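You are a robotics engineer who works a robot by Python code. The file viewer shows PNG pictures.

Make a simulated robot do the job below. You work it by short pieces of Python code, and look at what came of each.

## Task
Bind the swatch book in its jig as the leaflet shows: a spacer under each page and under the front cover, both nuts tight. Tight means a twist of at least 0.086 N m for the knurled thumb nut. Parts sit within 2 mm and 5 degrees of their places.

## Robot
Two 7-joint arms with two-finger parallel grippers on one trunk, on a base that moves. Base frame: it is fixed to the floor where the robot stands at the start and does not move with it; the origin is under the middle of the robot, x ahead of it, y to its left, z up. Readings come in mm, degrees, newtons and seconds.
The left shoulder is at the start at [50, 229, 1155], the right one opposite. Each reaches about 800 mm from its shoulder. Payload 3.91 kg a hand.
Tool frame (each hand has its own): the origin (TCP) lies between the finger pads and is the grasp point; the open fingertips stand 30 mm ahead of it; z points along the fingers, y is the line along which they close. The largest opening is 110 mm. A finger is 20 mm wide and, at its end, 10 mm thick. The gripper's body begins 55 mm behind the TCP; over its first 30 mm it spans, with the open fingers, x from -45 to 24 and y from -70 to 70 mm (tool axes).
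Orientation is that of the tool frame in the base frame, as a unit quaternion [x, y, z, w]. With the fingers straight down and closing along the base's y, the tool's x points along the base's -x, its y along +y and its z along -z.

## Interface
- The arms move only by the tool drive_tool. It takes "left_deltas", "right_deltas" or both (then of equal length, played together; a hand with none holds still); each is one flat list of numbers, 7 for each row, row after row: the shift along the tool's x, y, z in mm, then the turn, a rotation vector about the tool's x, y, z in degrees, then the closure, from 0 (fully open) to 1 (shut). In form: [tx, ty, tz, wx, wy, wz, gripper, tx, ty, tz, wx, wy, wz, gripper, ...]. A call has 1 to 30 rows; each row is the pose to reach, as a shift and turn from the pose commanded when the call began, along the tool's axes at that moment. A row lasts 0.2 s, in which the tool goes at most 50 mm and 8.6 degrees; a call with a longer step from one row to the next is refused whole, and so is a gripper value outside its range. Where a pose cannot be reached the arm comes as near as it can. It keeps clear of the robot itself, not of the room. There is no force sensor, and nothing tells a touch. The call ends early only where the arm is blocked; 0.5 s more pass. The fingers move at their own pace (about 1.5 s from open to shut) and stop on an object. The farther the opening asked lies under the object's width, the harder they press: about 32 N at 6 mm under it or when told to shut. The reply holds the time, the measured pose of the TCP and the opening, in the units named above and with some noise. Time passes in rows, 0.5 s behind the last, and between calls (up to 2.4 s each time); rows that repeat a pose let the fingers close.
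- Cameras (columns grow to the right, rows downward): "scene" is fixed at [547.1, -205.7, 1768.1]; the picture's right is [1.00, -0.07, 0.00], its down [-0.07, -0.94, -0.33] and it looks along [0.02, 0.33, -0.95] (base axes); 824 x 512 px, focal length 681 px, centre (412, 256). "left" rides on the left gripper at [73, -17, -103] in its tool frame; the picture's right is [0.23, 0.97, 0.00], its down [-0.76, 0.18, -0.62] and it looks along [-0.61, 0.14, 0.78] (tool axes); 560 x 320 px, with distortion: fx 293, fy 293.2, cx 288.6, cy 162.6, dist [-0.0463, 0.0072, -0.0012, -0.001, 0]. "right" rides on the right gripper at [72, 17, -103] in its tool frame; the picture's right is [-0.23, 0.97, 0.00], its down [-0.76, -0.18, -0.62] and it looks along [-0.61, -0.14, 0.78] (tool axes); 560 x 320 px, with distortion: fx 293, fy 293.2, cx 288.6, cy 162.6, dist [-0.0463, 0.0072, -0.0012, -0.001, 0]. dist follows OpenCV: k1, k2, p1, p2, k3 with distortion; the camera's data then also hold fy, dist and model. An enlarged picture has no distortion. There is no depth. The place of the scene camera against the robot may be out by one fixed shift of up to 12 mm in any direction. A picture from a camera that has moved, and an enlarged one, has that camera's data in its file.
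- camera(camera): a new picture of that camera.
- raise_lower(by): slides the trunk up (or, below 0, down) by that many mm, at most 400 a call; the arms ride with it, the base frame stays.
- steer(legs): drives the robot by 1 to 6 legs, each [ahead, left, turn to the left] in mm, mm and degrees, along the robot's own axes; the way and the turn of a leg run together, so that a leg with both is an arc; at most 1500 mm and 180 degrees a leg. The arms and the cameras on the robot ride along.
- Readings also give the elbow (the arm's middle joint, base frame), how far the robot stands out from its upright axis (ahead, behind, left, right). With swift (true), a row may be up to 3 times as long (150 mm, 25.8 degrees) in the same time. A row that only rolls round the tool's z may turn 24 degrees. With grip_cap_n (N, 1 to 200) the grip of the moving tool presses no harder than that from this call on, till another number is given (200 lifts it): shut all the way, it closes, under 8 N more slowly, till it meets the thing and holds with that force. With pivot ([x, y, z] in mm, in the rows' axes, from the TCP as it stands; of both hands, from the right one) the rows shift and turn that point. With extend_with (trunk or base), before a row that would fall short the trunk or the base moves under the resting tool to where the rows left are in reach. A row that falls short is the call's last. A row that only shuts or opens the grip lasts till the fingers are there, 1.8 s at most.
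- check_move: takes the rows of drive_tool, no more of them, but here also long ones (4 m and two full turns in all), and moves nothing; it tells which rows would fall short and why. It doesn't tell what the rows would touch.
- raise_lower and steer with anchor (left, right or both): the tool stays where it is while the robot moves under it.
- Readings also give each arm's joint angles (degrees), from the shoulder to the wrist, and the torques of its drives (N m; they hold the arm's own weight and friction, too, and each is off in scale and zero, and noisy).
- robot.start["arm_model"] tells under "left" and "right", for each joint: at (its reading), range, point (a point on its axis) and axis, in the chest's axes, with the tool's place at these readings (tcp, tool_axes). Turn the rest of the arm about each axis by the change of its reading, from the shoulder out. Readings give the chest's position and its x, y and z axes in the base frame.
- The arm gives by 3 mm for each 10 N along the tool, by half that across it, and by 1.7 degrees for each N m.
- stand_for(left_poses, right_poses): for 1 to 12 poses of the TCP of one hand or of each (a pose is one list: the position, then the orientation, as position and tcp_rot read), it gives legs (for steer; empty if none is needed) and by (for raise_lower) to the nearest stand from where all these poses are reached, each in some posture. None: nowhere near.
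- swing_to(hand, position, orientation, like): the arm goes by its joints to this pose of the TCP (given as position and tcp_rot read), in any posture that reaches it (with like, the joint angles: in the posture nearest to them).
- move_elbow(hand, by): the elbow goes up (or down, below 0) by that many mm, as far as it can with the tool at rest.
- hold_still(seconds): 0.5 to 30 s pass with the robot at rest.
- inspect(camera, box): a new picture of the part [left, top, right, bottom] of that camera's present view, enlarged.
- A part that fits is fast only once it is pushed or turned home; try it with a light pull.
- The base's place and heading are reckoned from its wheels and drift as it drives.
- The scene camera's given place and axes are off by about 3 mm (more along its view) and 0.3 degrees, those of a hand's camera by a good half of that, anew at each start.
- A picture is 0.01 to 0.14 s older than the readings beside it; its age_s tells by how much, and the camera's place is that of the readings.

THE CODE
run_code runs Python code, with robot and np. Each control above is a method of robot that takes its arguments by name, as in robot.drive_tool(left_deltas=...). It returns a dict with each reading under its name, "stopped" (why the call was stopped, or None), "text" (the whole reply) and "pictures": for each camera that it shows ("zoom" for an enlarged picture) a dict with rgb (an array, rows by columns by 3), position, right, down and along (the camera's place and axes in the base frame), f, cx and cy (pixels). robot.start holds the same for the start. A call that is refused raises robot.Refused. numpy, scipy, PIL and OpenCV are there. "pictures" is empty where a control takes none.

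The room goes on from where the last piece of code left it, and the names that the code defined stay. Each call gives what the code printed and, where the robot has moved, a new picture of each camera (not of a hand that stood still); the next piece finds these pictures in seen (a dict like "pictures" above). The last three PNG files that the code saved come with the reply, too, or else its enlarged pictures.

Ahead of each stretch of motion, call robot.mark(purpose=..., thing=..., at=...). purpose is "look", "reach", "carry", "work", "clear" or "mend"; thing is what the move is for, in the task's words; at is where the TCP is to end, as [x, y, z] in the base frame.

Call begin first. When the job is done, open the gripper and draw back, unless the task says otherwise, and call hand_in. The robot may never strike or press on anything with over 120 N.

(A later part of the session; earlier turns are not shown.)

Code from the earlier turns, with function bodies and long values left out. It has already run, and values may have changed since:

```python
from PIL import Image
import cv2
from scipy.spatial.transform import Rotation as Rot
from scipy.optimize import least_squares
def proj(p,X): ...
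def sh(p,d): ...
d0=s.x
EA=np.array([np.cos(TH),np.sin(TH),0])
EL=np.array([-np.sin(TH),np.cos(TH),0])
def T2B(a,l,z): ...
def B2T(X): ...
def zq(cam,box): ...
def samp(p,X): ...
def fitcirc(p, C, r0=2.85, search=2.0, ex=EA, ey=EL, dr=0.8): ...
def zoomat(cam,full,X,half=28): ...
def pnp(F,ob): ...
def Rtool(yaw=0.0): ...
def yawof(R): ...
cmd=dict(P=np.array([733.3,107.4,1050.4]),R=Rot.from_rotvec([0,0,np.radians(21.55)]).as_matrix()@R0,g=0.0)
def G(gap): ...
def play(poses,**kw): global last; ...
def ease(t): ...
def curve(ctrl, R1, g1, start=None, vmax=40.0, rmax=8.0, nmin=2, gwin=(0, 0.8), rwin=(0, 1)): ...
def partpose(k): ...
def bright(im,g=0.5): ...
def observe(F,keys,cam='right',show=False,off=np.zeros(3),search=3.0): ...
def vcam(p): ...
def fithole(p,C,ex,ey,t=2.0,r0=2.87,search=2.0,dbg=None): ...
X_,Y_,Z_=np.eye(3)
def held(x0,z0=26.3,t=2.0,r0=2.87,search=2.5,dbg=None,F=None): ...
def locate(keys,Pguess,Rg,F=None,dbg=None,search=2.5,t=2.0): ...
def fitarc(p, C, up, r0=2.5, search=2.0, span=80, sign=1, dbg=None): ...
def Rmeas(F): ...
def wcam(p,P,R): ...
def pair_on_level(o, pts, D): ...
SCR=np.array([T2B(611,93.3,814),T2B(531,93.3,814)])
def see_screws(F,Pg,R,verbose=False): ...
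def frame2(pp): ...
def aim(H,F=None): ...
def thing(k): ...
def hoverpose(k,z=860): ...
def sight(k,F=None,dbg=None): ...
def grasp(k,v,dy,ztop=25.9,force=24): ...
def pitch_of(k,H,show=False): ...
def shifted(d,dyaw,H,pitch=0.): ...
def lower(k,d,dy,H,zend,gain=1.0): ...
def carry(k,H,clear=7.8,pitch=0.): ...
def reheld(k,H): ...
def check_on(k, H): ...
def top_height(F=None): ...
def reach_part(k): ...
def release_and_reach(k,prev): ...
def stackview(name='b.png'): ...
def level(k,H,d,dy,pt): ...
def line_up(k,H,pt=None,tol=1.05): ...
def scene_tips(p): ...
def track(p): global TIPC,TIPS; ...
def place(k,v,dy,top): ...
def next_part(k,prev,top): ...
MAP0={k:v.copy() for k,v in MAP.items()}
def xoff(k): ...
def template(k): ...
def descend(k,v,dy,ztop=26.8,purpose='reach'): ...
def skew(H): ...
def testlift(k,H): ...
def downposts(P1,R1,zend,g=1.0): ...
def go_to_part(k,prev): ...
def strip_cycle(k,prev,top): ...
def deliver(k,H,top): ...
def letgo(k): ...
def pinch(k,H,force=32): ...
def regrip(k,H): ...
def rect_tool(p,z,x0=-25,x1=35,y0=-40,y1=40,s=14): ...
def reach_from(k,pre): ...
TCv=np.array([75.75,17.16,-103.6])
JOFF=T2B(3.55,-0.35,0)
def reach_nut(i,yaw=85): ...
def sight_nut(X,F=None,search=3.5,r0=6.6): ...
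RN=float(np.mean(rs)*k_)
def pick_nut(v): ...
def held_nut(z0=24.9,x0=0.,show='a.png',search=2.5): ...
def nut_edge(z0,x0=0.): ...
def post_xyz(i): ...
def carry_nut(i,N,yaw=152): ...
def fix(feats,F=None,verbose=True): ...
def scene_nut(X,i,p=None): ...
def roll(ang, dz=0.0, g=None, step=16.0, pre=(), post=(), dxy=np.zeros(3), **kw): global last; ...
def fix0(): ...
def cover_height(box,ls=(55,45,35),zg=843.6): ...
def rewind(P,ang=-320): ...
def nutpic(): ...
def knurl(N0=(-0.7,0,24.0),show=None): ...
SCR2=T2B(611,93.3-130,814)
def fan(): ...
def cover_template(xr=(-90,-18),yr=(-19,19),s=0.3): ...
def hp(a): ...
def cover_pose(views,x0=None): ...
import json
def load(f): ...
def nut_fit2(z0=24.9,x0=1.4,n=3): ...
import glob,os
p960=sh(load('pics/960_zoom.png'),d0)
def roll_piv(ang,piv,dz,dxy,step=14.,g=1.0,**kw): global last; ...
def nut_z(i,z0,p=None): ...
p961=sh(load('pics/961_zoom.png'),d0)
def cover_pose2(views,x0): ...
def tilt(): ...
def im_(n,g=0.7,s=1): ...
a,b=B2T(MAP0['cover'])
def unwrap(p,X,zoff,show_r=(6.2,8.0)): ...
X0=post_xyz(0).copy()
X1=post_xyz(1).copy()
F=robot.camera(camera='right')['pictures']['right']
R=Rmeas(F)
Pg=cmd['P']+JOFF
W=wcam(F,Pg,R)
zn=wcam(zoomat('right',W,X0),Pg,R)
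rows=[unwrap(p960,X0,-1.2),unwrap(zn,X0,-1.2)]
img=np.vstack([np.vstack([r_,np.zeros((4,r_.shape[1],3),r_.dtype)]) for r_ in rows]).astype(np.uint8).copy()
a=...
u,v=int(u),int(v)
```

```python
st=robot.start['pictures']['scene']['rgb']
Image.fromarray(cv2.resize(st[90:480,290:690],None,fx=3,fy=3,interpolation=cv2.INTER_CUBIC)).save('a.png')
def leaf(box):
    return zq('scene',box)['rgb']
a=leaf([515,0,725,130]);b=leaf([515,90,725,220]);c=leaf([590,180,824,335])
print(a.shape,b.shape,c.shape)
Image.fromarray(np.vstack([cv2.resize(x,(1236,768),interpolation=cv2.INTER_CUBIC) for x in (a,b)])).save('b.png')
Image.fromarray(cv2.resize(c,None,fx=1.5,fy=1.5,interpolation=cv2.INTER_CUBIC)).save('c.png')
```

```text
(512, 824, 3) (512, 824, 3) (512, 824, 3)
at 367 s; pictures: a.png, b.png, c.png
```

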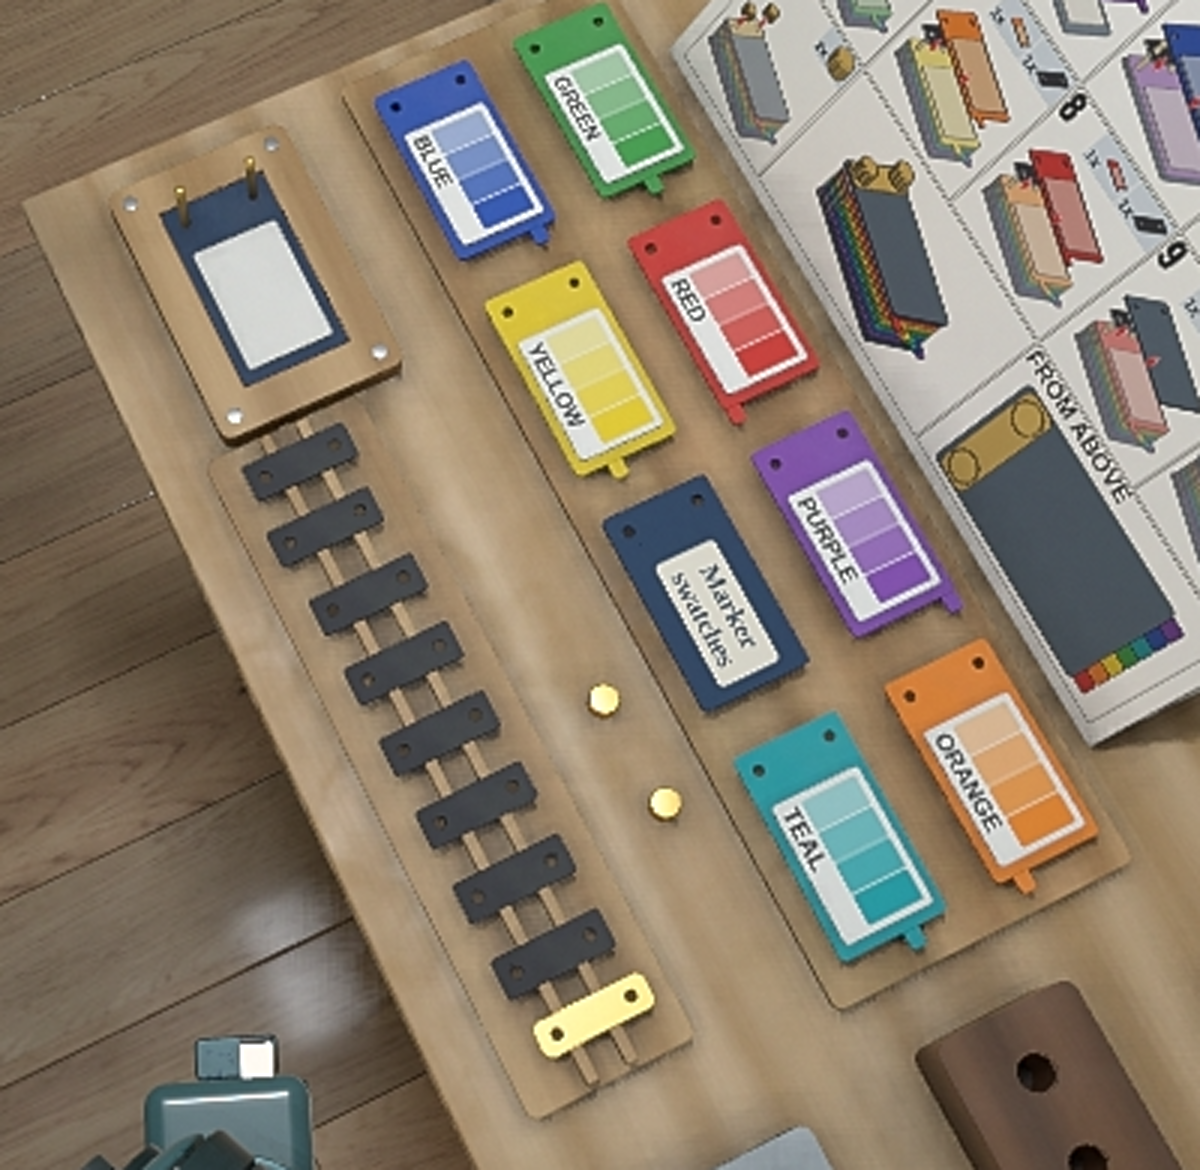

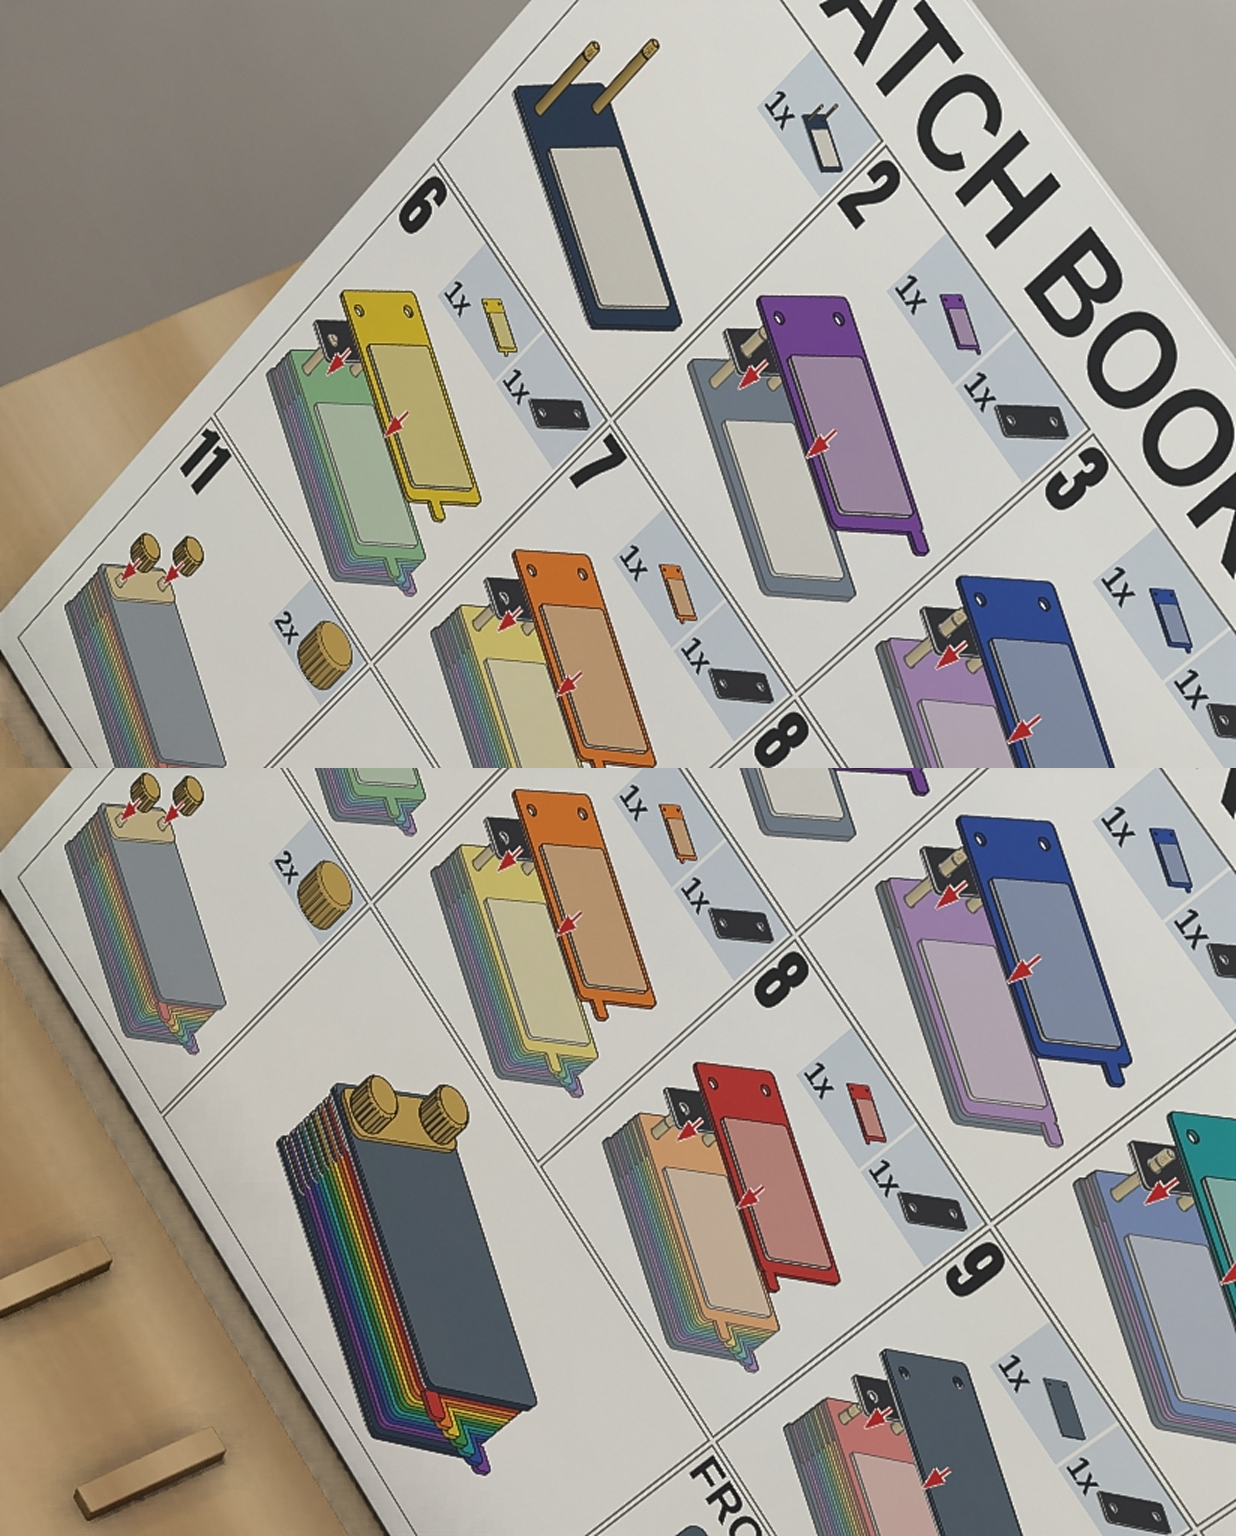

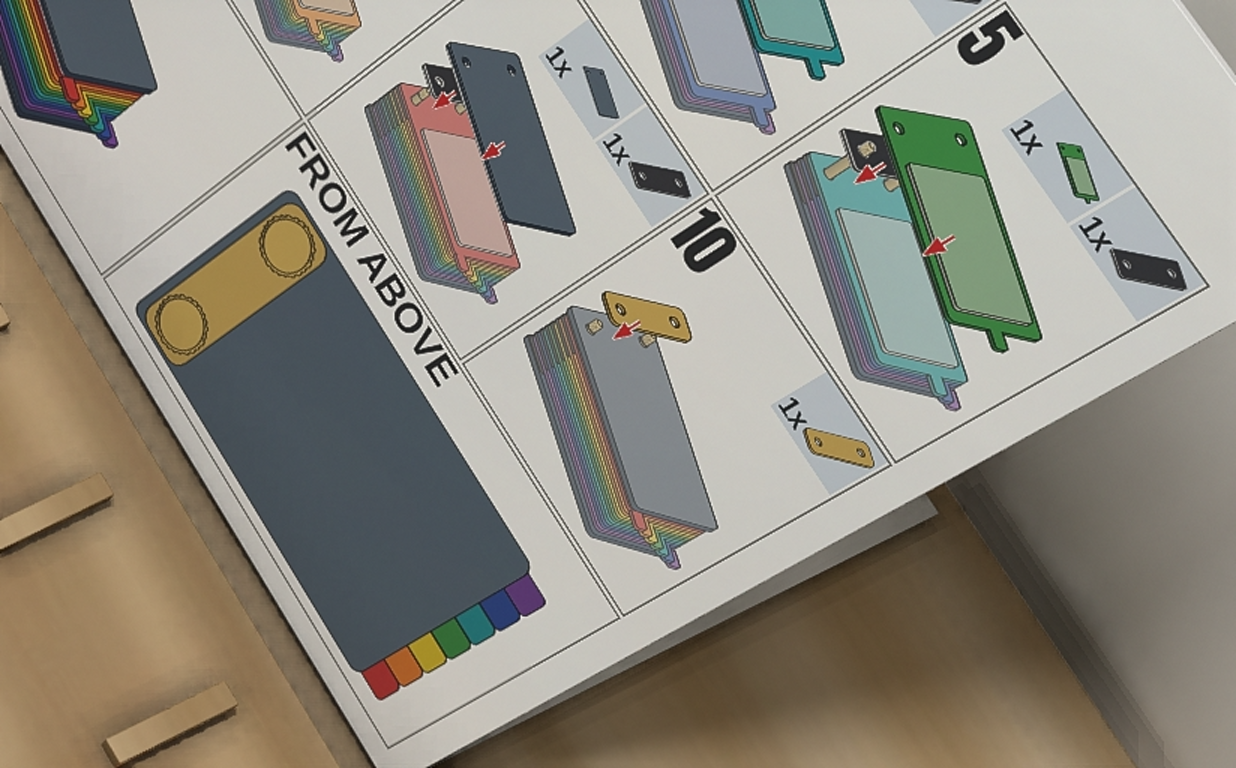

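```python
sel=[f for f in sorted(glob.glob('pics/???_zoom.png')) if 840<=int(f[5:8])<=951]
ims=[]
for f in sel:
    j=json.load(open(f[:-4]+'.json'))
    im=cv2.resize(bright(np.array(Image.open(f).convert('RGB')),0.7),(200,120));cv2.putText(im,f[5:8],(2,14),0,0.5,(255,0,255),2)
    if j['position'][2]<1200: cv2.putText(im,'%.0f'%yawof(Rmeas({k:(np.array(v) if isinstance(v,list) else v) for k,v in j.items()})),(2,112),0,0.5,(255,0,0),2)
    ims.append(im)
while len(ims)%9: ims.append(0*ims[0])
Image.fromarray(np.vstack([np.hstack(ims[i:i+9]) for i in range(0,len(ims),9)])).save('a.png');print(j)
```

```text
{'position': [547.1, -205.7, 1768.1], 'right': [0.9976, -0.0694, 0.0], 'down': [-0.0656, -0.9428, -0.3268], 'along': [0.0227, 0.326, -0.9451], 'f': 6583.1, 'cx': 841.9, 'cy': 1217.2, 'age_s': 0.048}
at 367 s; pictures: a.png
```

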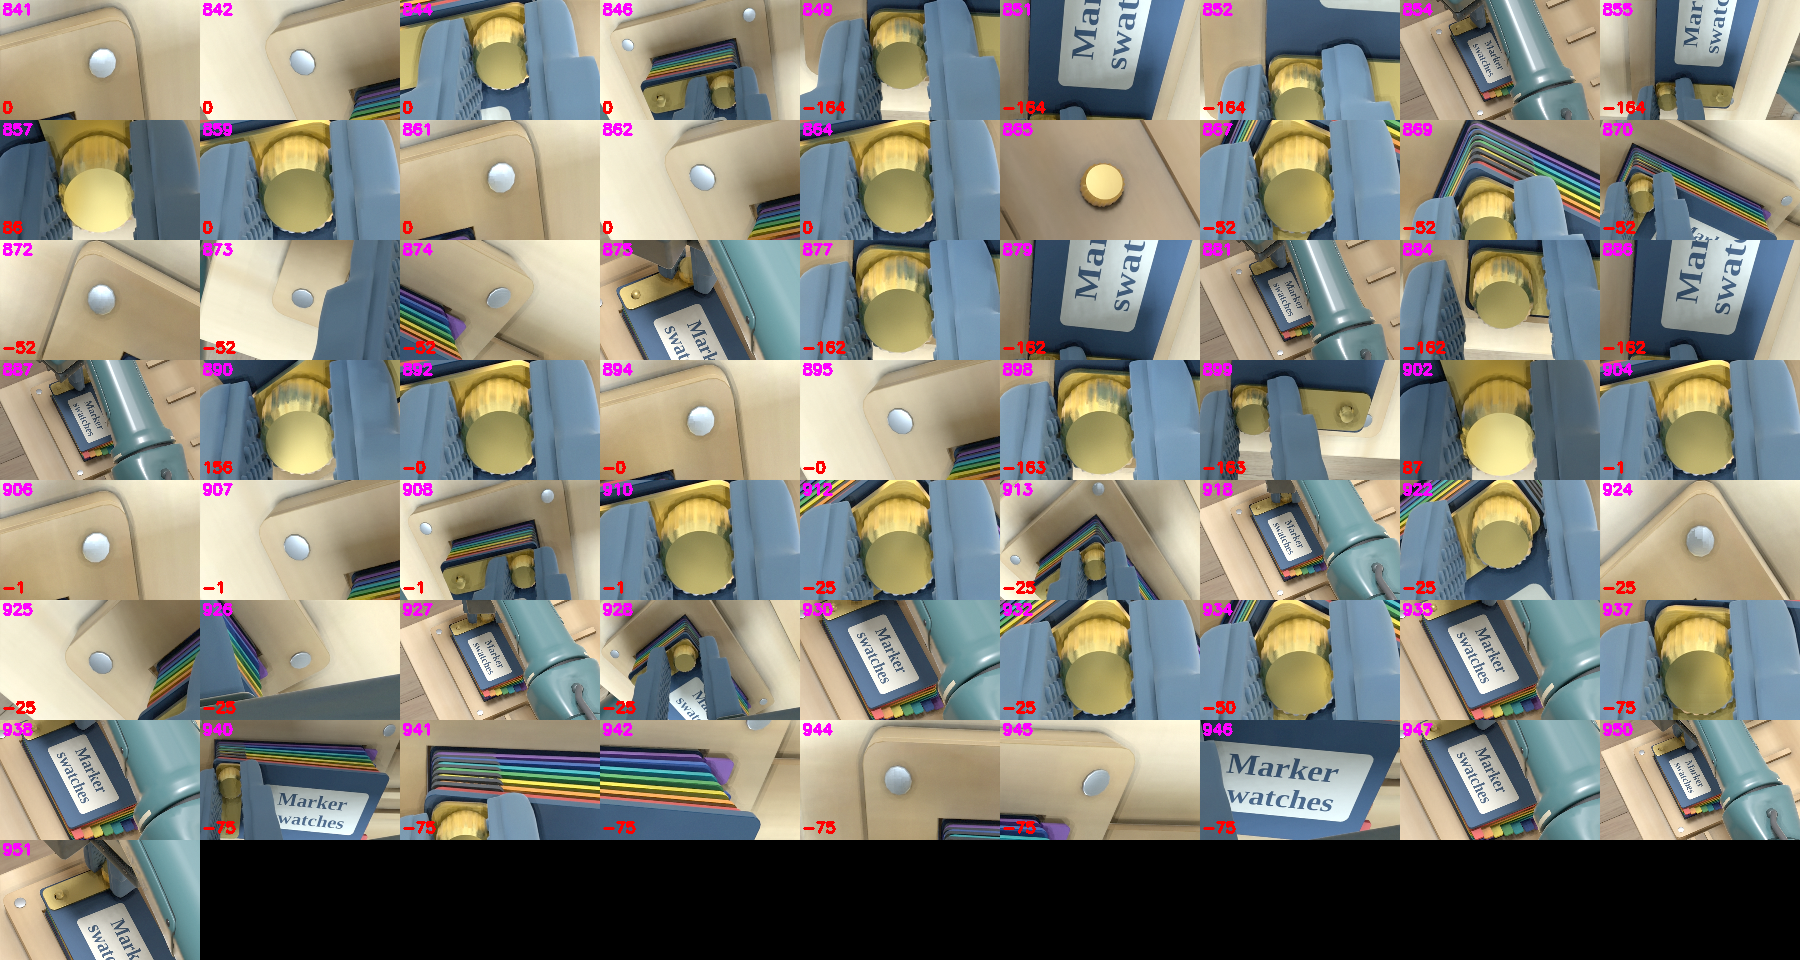

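```python
for n in (854,881,887,918,927,930,935,938,947,950,959,961):
    p_=sh(load(f'pics/{n}_zoom.png'),d0);print(n,end=' ')
    cover_pose2([(p_,(-90,-17),(-19,-3) if n in (854,881,887) else (-19,19))],[0,0,0.3,-0.5,1 if n<900 else 4.2,0.2])
def knurl_of(z,N0=(-0.7,0,24.0)):
    z=vcam(z);X=np.array(N0,float)
    C,r_,e,_=fitcirc(z,X,r0=RN,search=2.0,ex=X_,ey=Y_,dr=0.3)
    th=np.radians(np.arange(120,240,0.5));rr=np.arange(6.3,7.6,0.025)
    U=np.stack([np.cos(th),np.sin(th),0*th],1)
    return bright(samp(z,C+rr[:,None,None]*U[None]),0.6)
rows=[]
for n in (902,904,910,912,922,932,934,937):
    k=np.ascontiguousarray(cv2.resize(knurl_of(load(f'pics/{n}_zoom.png')).astype(np.uint8),None,fx=4,fy=2));cv2.putText(k,str(n),(2,16),0,0.6,(255,0,255),2);rows.append(k)
Image.fromarray(np.vstack(rows)).save('a.png')
Image.fromarray(im_('941_zoom',0.6,2.6)).save('b.png')
Image.fromarray(im_('942_zoom',0.6,2.6)).save('c.png')
```

```text
854 holes at [570.01  69.78 844.68] yaw -0.72 tail up 0.2 roll -0.25 middle [569.49  27.78 844.83] rms 0.06
881 holes at [570.79  70.02 844.33] yaw -1.13 tail up 1.08 roll -0.03 middle [569.96  28.04 845.12] rms 0.06
887 holes at [570.71  70.15 844.13] yaw -1.17 tail up 1.09 roll -0.1 middle [569.85  28.17 844.93] rms 0.06
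918 holes at [570.53  69.67 844.37] yaw -0.8 tail up 4.41 roll 0.31 middle [569.95  27.8  847.6 ] rms 0.07
927 holes at [570.56  69.75 844.23] yaw -0.79 tail up 4.37 roll 0.29 middle [569.99  27.88 847.43] rms 0.07
930 holes at [570.7   70.26 843.24] yaw -0.79 tail up 4.3 roll 0.3 middle [570.13  28.38 846.39] rms 0.07
935 holes at [570.65  70.25 843.3 ] yaw -0.77 tail up 4.46 roll 0.33 middle [570.1   28.38 846.57] rms 0.07
938 holes at [570.7  70.4 843. ] yaw -0.74 tail up 4.49 roll 0.4 middle [570.17  28.53 846.29] rms 0.1
947 holes at [570.66  70.27 843.25] yaw -0.74 tail up 4.53 roll 0.42 middle [570.13  28.4  846.57] rms 0.1
950 holes at [570.53  69.79 844.24] yaw -0.75 tail up 4.56 roll 0.35 middle [570.    27.92 847.58] rms 0.1
959 holes at [570.52  69.74 844.34] yaw -0.7 tail up 4.56 roll 0.32 middle [570.02  27.87 847.67] rms 0.04
961 holes at [570.7   70.39 843.04] yaw -0.69 tail up 4.47 roll 0.31 middle [570.2   28.52 846.31] rms 0.02
at 367 s; pictures: a.png, b.png, c.png
```

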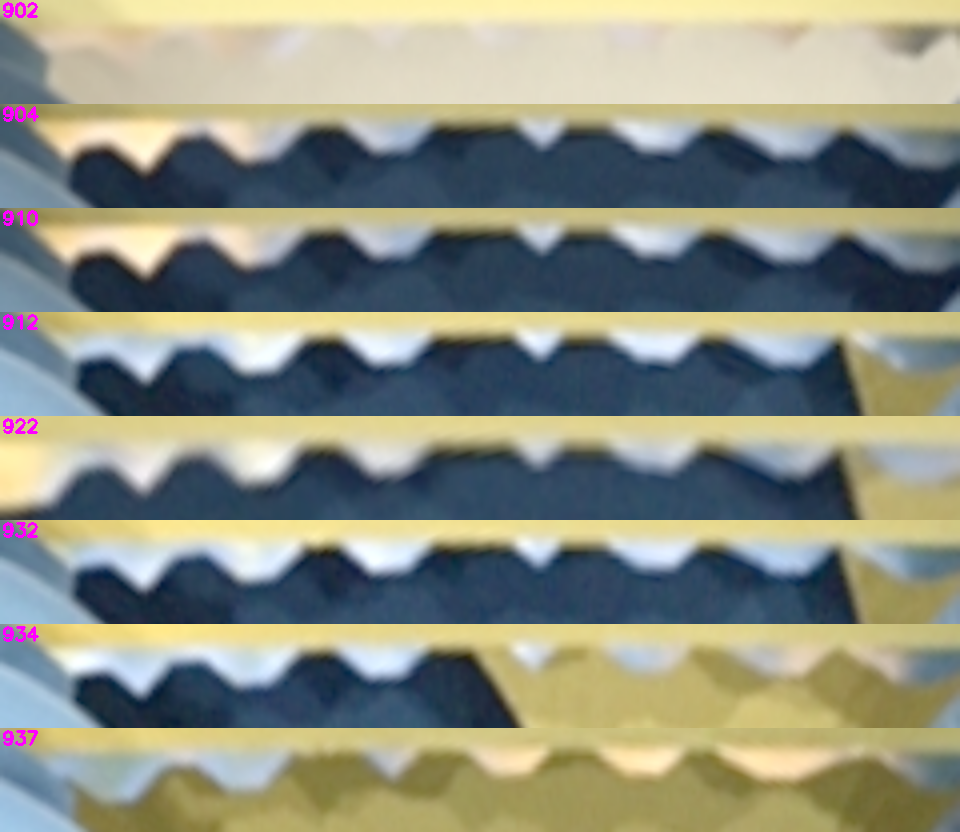

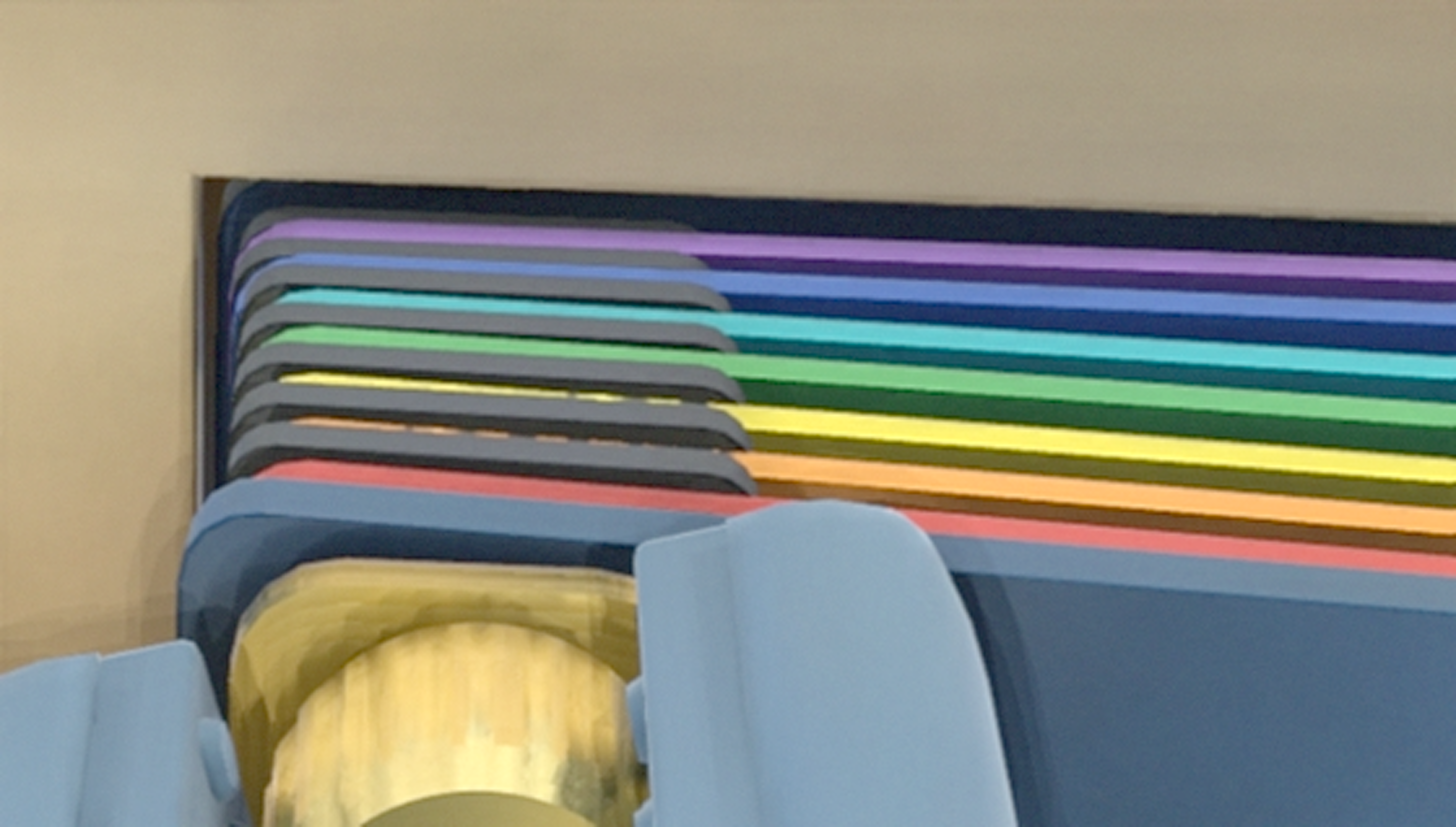

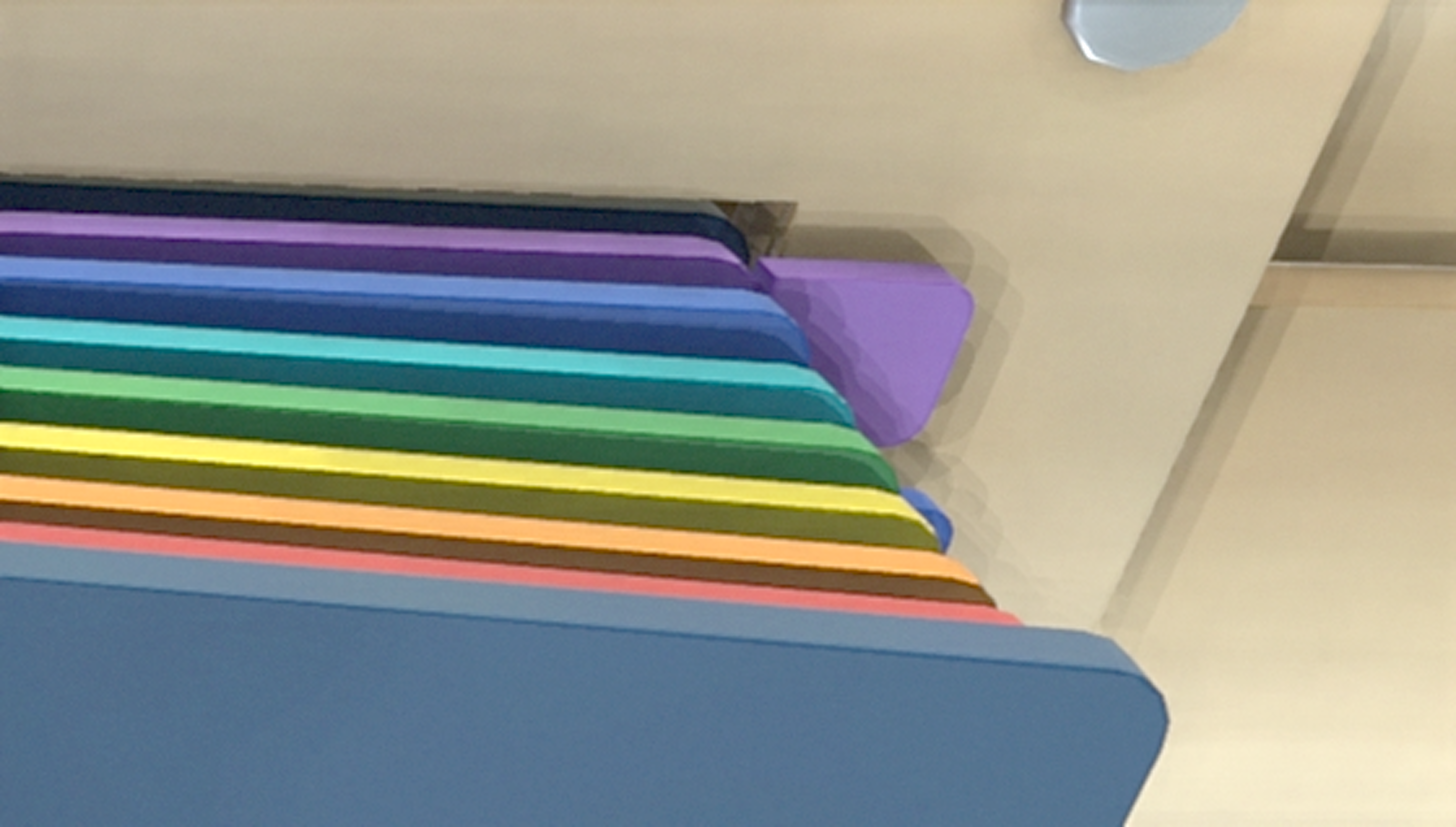

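```python
Image.fromarray(im_('870_zoom',0.7,2)).save('a.png')
Image.fromarray(im_('875_zoom',0.7,1.3)).save('b.png')
print(sorted(glob.glob('pics/8[5-8]?_right.png')),sorted(glob.glob('pics/9[34]?_right.png')))
ims=[im_(f'{n}_zoom',0.7,0.8) for n in (872,873,874,944,945,946)]
Image.fromarray(np.vstack([np.hstack(ims[:3]),np.hstack(ims[3:])])).save('c.png')
```

```text
['pics/850_right.png', 'pics/853_right.png', 'pics/860_right.png', 'pics/863_right.png', 'pics/868_right.png', 'pics/871_right.png', 'pics/878_right.png', 'pics/880_right.png', 'pics/883_right.png', 'pics/885_right.png', 'pics/888_right.png'] ['pics/939_right.png', 'pics/943_right.png', 'pics/949_right.png']
at 367 s; pictures: a.png, b.png, c.png
```

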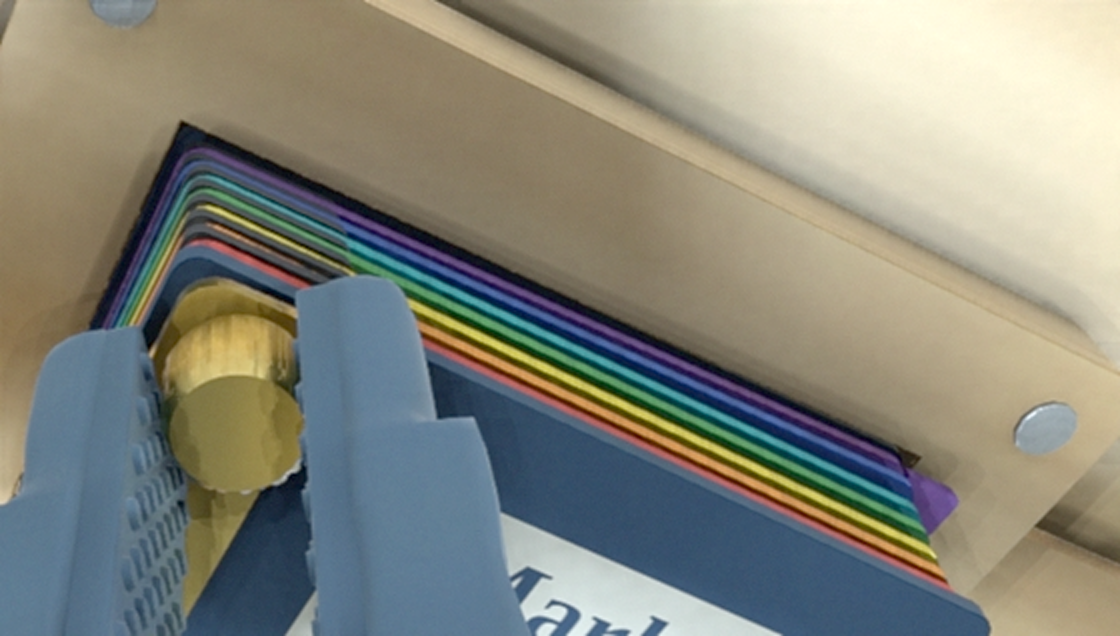

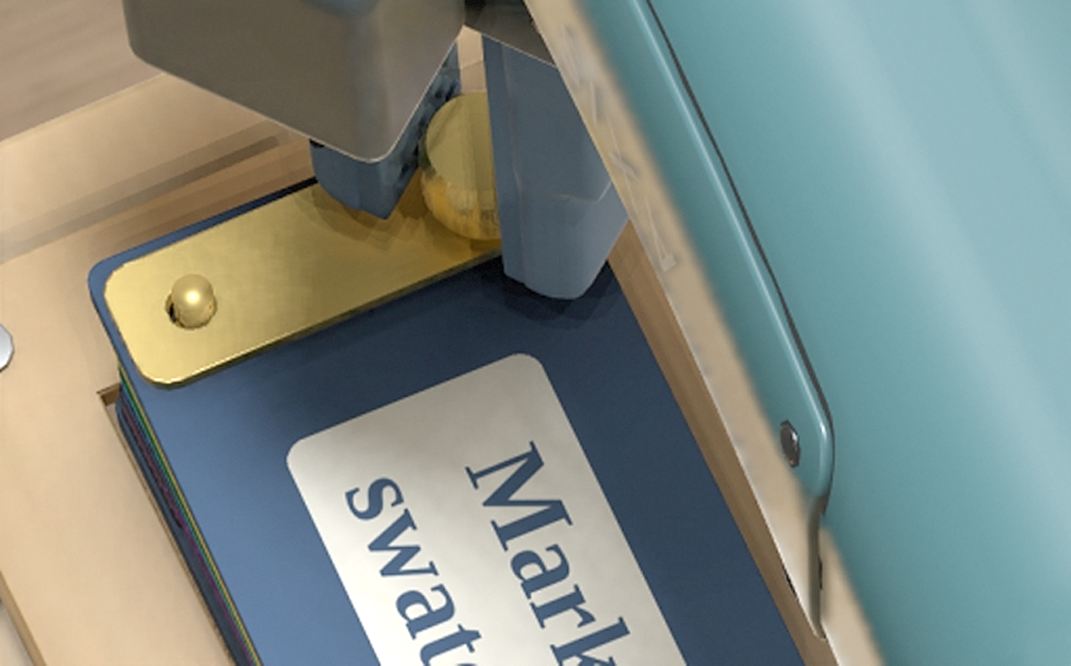

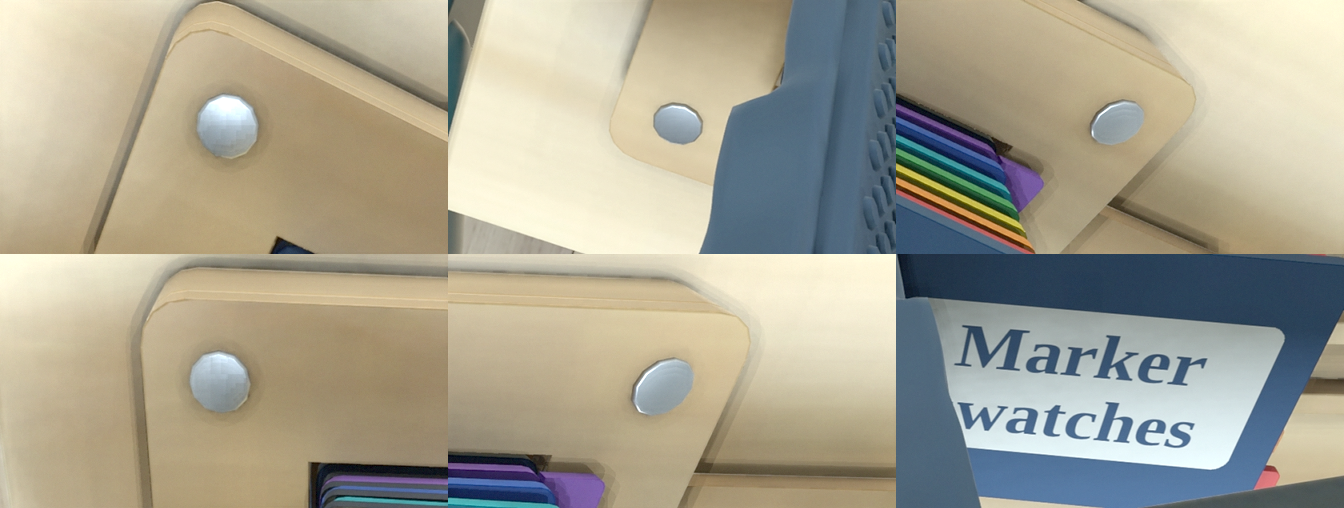

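```python
def hand_fix(fullname,zooms):
    F=load(f'pics/{fullname}.png');R=Rmeas(F);Pg=F['position']-R@np.array([72,17,-103.])+JOFF;rays=[]
    for n,X in zooms:
        z=wcam(load(f'pics/{n}_zoom.png'),Pg,R);C,r_,e,_=fitcirc(z,X,r0=3.8,search=3.5,dr=0.4)
        d=C-z['position'];rays.append((X,d/np.linalg.norm(d)))
    def f(x):
        Q=Rot.from_rotvec(np.radians(x[3:])).as_matrix()
        return np.concatenate([np.cross(X-(x[:3]+Q@R@TCv),Q@d)/0.05 for X,d in rays]+[(x[:3]-Pg)/1.0,x[3:]/0.18])
    s=least_squares(f,np.r_[Pg,0,0,0]);print('TCP',B2T(s.x[:3]),'d',B2T(s.x[:3]-Pg),'rot',s.x[3:].round(2),'res',np.abs(s.fun).max().round(1))
    return s.x[:3],Rot.from_rotvec(np.radians(s.x[3:])).as_matrix()@R
Pa,Ra=hand_fix('871_right',[(872,SCR[0]),(873,SCR[1]),(874,SCR2)])
Pb,Rb=hand_fix('943_right',[(944,SCR[0]),(945,SCR2)])
ha=wcam(load('pics/870_zoom.png'),Pa,Ra);hb=wcam(load('pics/946_zoom.png'),Pb,Rb)
sa=sh(load('pics/875_zoom.png'),d0);sb=sh(load('pics/951_zoom.png'),d0)
fa=wcam(load('pics/871_right.png'),Pa,Ra);fb=wcam(load('pics/943_right.png'),Pb,Rb)
print('before');xa=cover_pose2([(ha,(-52,-30),(9,20)),(sa,(-55,-17),(-19,19))],[-0.5,0,1,-0.8,0.3,0])
print('after');xb=cover_pose2([(hb,(-52,-30),(9,20)),(sb,(-55,-17),(-19,19))],[-0.3,0.3,-0.5,-0.7,4.5,0.3])
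print('after, wide');xb=cover_pose2([(hb,(-90,-34),(-19,19)),(sb,(-55,-17),(-19,19))],[-0.3,0.3,-0.5,-0.7,4.5,0.3])
print('before, full');xa=cover_pose2([(fa,(-72,-36),(-3,19)),(sa,(-55,-17),(-19,19))],[-0.5,0,1,-0.8,0.3,0])
print('after, full');xb=cover_pose2([(fb,(-72,-36),(-3,19)),(sb,(-55,-17),(-19,19))],[-0.3,0.3,-0.5,-0.7,4.5,0.3])
Image.fromarray(cv2.resize(bright(fa['rgb'],0.7),None,fx=2,fy=2)).save('a.png')
```

```text
TCP [590.48  69.98 881.18] d [-0.15 -0.53  0.05] rot [-0.16  0.18 -0.1 ] res 1.0
TCP [590.75  70.24 880.48] d [-0.02 -0.93  0.28] rot [0.01 0.   0.18] res 1.0
before
holes at [570.93  69.97 844.46] yaw -1.53 tail up 0.23 roll -0.05 middle [569.8   27.98 844.63] rms 0.26
after
holes at [570.65  70.28 843.16] yaw -0.74 tail up 4.61 roll 0.29 middle [570.12  28.42 846.53] rms 0.13
after, wide
holes at [570.68  70.32 842.94] yaw -0.82 tail up 4.84 roll 0.36 middle [570.09  28.48 846.49] rms 0.18
before, full
holes at [570.73  69.89 844.48] yaw -1.28 tail up 0.44 roll 0.6 middle [569.8  27.9 844.8] rms 0.36
after, full
holes at [570.67  70.29 843.04] yaw -0.77 tail up 4.74 roll 0.45 middle [570.12  28.44 846.5 ] rms 0.21
at 367 s; pictures: a.png
```

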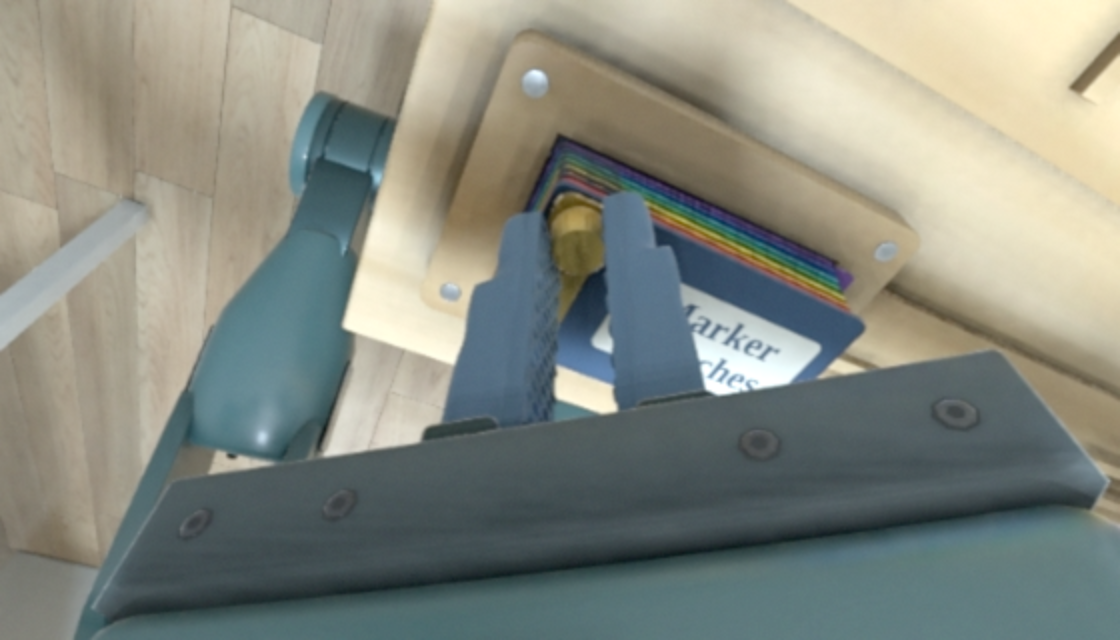

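```python
P0=cmd['P'].copy();tgt=T2B(586.7,70.9,881.4);R1=Rtool(-62)
top=np.array([tgt[0],tgt[1],945.])
ps=curve([top,top,tgt+[0,0,25],tgt],R1,G(25),vmax=22,rmax=8,rwin=(0,0.65),gwin=(0,0.6))
for P,R_,g in ps: print(B2T(P),round(yawof(R_)),round(110*(1-g)))
for P,R_,g in ps:
    if P[2]<897: assert np.linalg.norm((P-tgt)[:2])<1.5
robot.mark(purpose='reach',thing='thumb nut',at=tgt.tolist())
r=play(ps+[(tgt,R1,1.0)],grip_cap_n=20)
print(r['right_joint torques'])
ka,Ca=knurl((-0.5,0,24.3));print(Ca)
tilt()
```

```text
[555.61 -72.2  964.62] -91 43
[557.31 -64.35 963.54] -88 40
[559.93 -52.29 961.88] -84 38
[563.28 -36.88 959.72] -80 35
[567.18 -18.96 957.1 ] -75 33
[571.43   0.61 953.99] -70 31
[575.84  20.91 950.13] -66 28
[580.18  40.87 944.78] -63 26
[584.    58.49 935.74] -62 25
[586.14  68.32 920.56] -62 25
[586.63  70.59 904.84] -62 25
[586.7   70.88 892.4 ] -62 25
[586.7   70.9  884.29] -62 25
[586.7  70.9 881.4] -62 25
t 371.3 cmd [586.7  70.9 881.4] err [-0.28 -0.43 -1.4 ] rot [0.33 0.25 0.2 ] gap 14.6 stop None
[13.28, -0.08, 8.05, 0.96, -0.21, 0.85, 0.05]
[-0.25 -0.02 24.3 ]
hand holes at [570.77  70.99 843.88] yaw -0.38 tail up 4.35 roll 0.18 middle [570.49  29.11 847.06] rms 0.66
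scene holes at [571.04  70.37 843.  ] yaw -0.29 tail up 4.23 roll 0.34 middle [570.84  28.49 846.1 ] rms 0.07
at 371 s; pictures: scene, right, a.png
```

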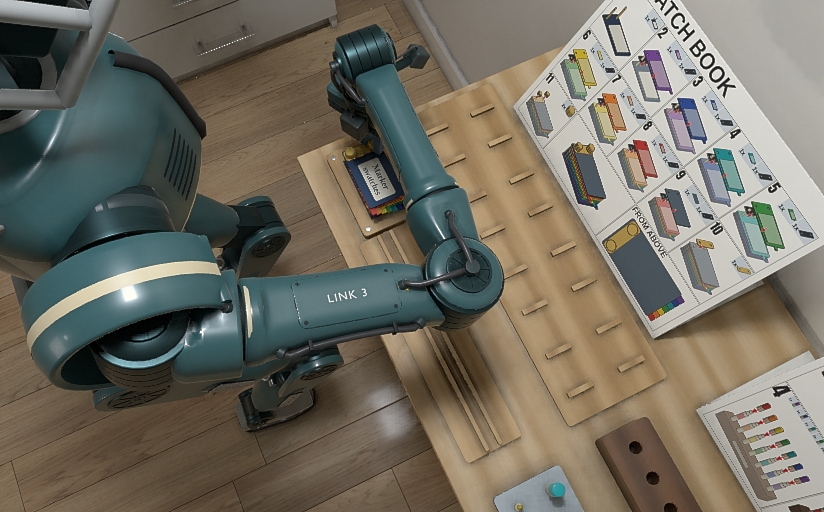

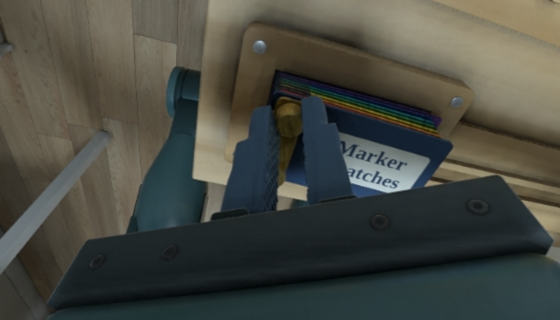

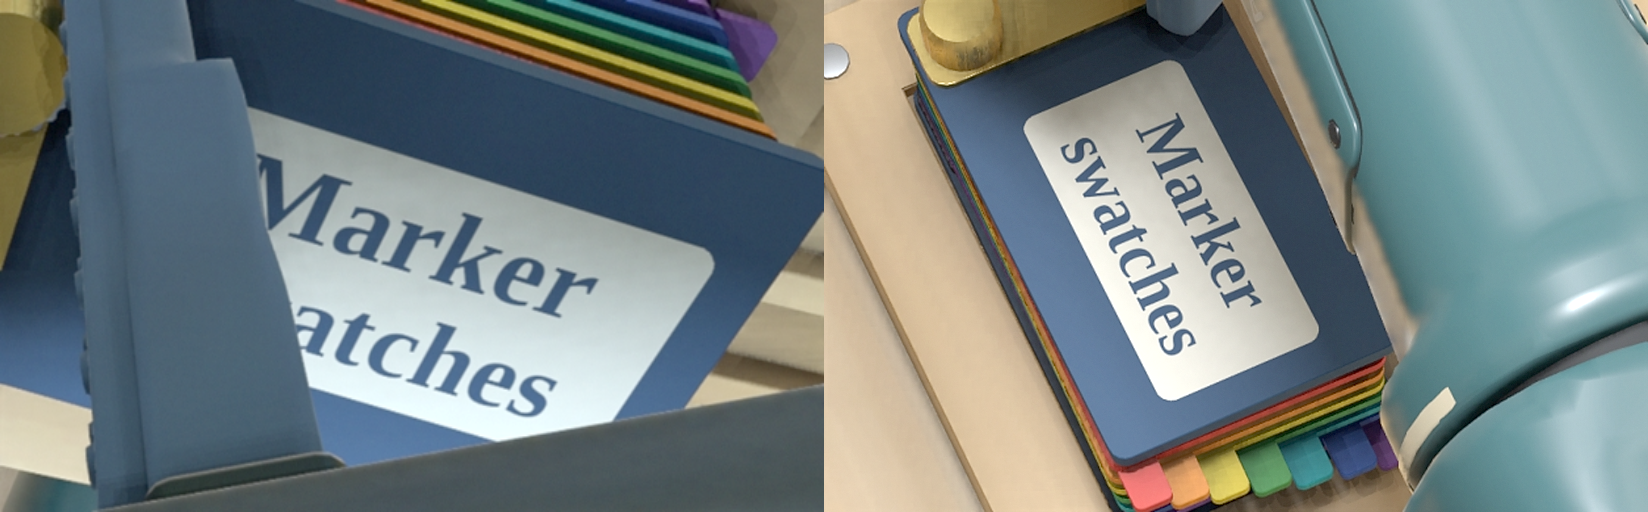

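```python
robot.mark(purpose='work',thing='thumb nut',at=(cmd['P']-[0,0,0.2]).tolist())
r=roll(20,0.2,g=1.0,step=7)
kb,Cb=knurl((-0.3,0,24.3));print('nut in tool',Ca,Cb)
Image.fromarray(cv2.resize(np.vstack([ka[:52],kb[:52],ka[52:],kb[52:]]),None,fx=4,fy=2)).save('c.png')
tilt()
```

```text
t 372.3 cmd [586.7  70.9 881.2] err [-0.63 -0.5  -1.1 ] rot [ 0.23 -0.03  0.2 ] gap 14.6 q7 79.6 torques [12.38, -1.24, 8.51, 2.02, -0.2, 0.33, 0.09] stop None
nut in tool [-0.25 -0.02 24.3 ] [-0.01 -0.   24.3 ]
hand holes at [570.93  71.01 843.28] yaw -0.26 tail up 4.55 roll 0.19 middle [570.75  29.14 846.62] rms 0.4
scene holes at [571.02  70.34 842.99] yaw -0.39 tail up 4.23 roll 0.31 middle [570.75  28.45 846.09] rms 0.06
at 372 s; pictures: scene, right, c.png, a.png
```

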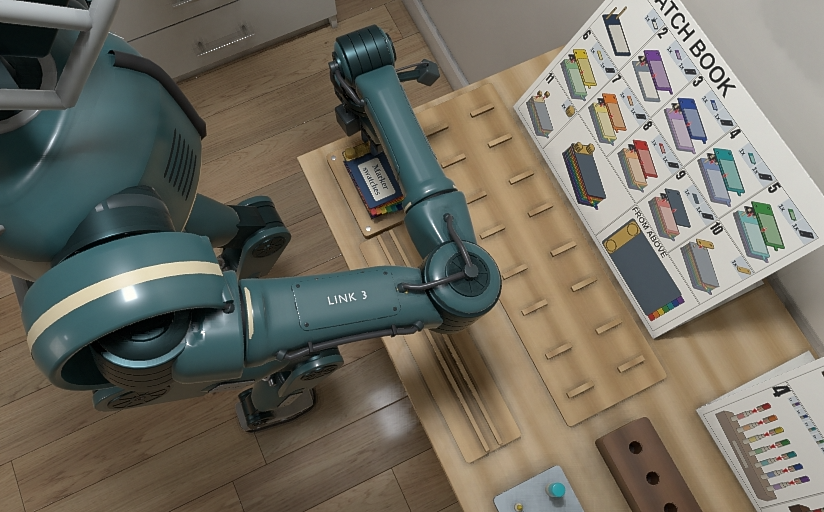

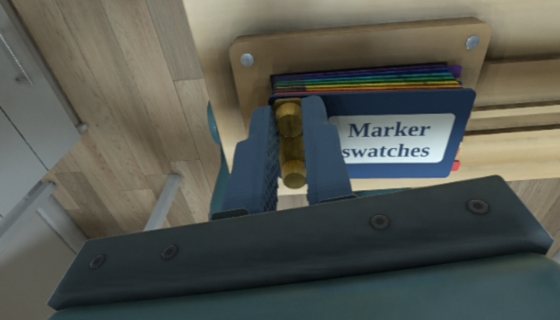

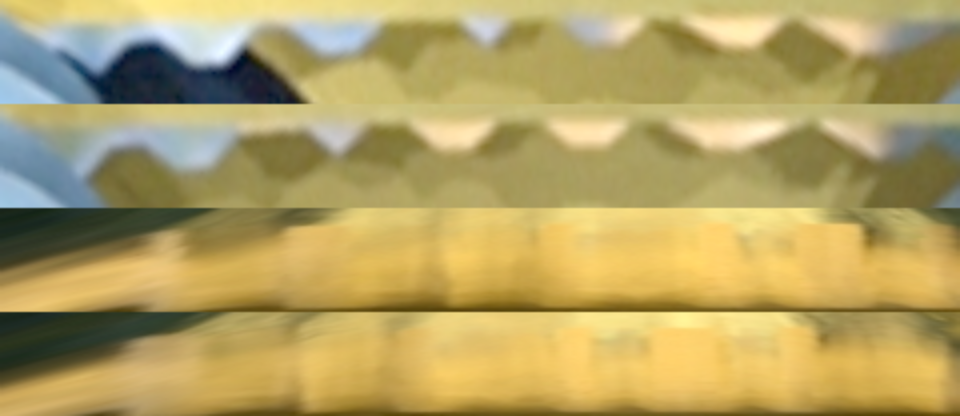

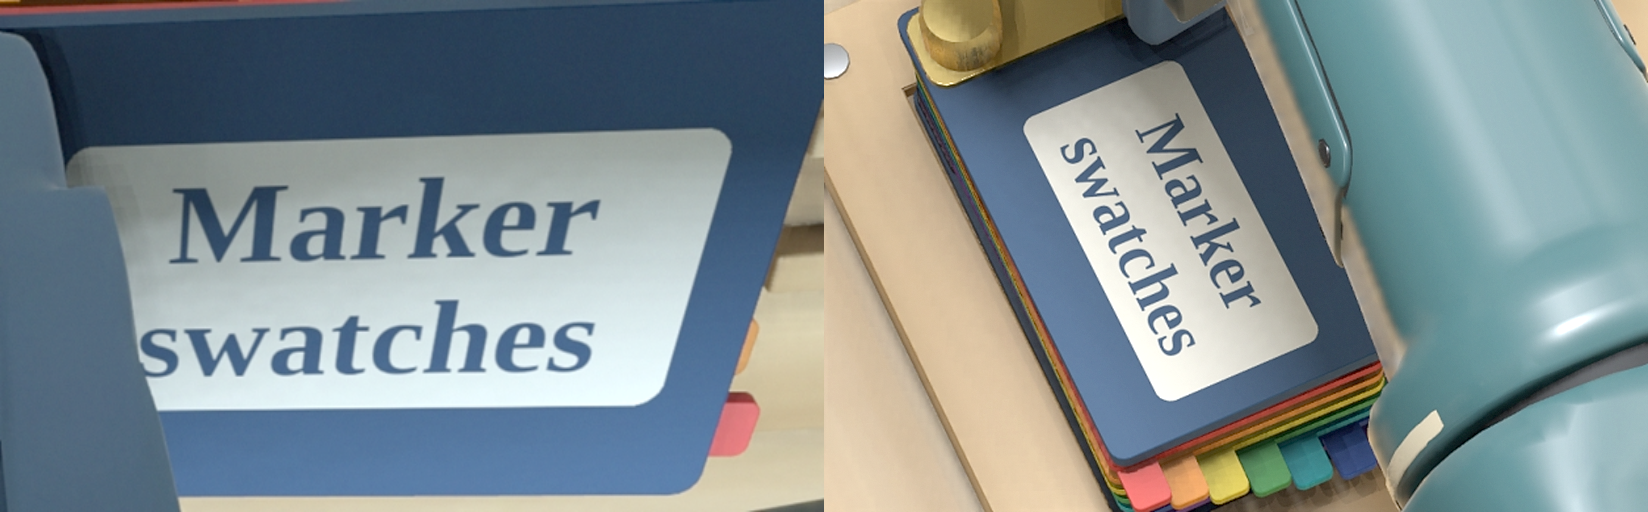

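```python
P0=cmd['P'].copy();R0=cmd['R'].copy();tgt=T2B(575,-190,965)
top=np.array([P0[0],P0[1],955.])
ps=[(P0,R0,G(24))]+curve([top,top,top,tgt],R0,G(60),start=(P0,R0,G(24)),vmax=34,gwin=(0.35,0.9))
for P,R_,g in ps:
    if P[2]<897: assert np.linalg.norm((P-P0)[:2])<1.5
robot.mark(purpose='clear',thing='thumb nut',at=tgt.tolist())
r=play(ps,grip_cap_n=200)
z2=stackview();fan()
zs=sh(zq('scene',[345,150,425,215]),d0)
x=cover_pose2([(zs,(-90,-17),(-19,19))],[0,0.3,-0.6,-0.3,4.6,0.3])
nut_z(0,856.8,z2);nut_z(1,856.8,z2)
rows=[unwrap(p960,X0,-1.2),unwrap(z2,X0,-1.2)]
img=np.vstack([np.vstack([r_,np.zeros((4,r_.shape[1],3),r_.dtype)]) for r_ in rows]).astype(np.uint8).copy()
Image.fromarray(cv2.resize(img[:,0:700],None,fx=2,fy=2)).save('a.png')
```

```text
t 376.4 cmd [ 575. -190.  965.] err [ 1.42  0.5  -0.3 ] rot [0.  0.  0.2] gap 60.0 stop None
label ends [ 50.12 -14.58] length 64.7
holes at [570.98  70.33 842.92] yaw -0.36 tail up 4.4 roll 0.27 middle [570.73  28.46 846.15] rms 0.02
nut 0 top z 856.69 off axis 0.07 r 6.6 e 0.022
nut 1 top z 856.91 off axis 0.11 r 6.6 e 0.02
[590.04  69.6  856.8 ] 6.6 0.024
[589.96  69.57 856.8 ] 6.6 0.022
at 376 s; pictures: scene, right, b.png, a.png
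```

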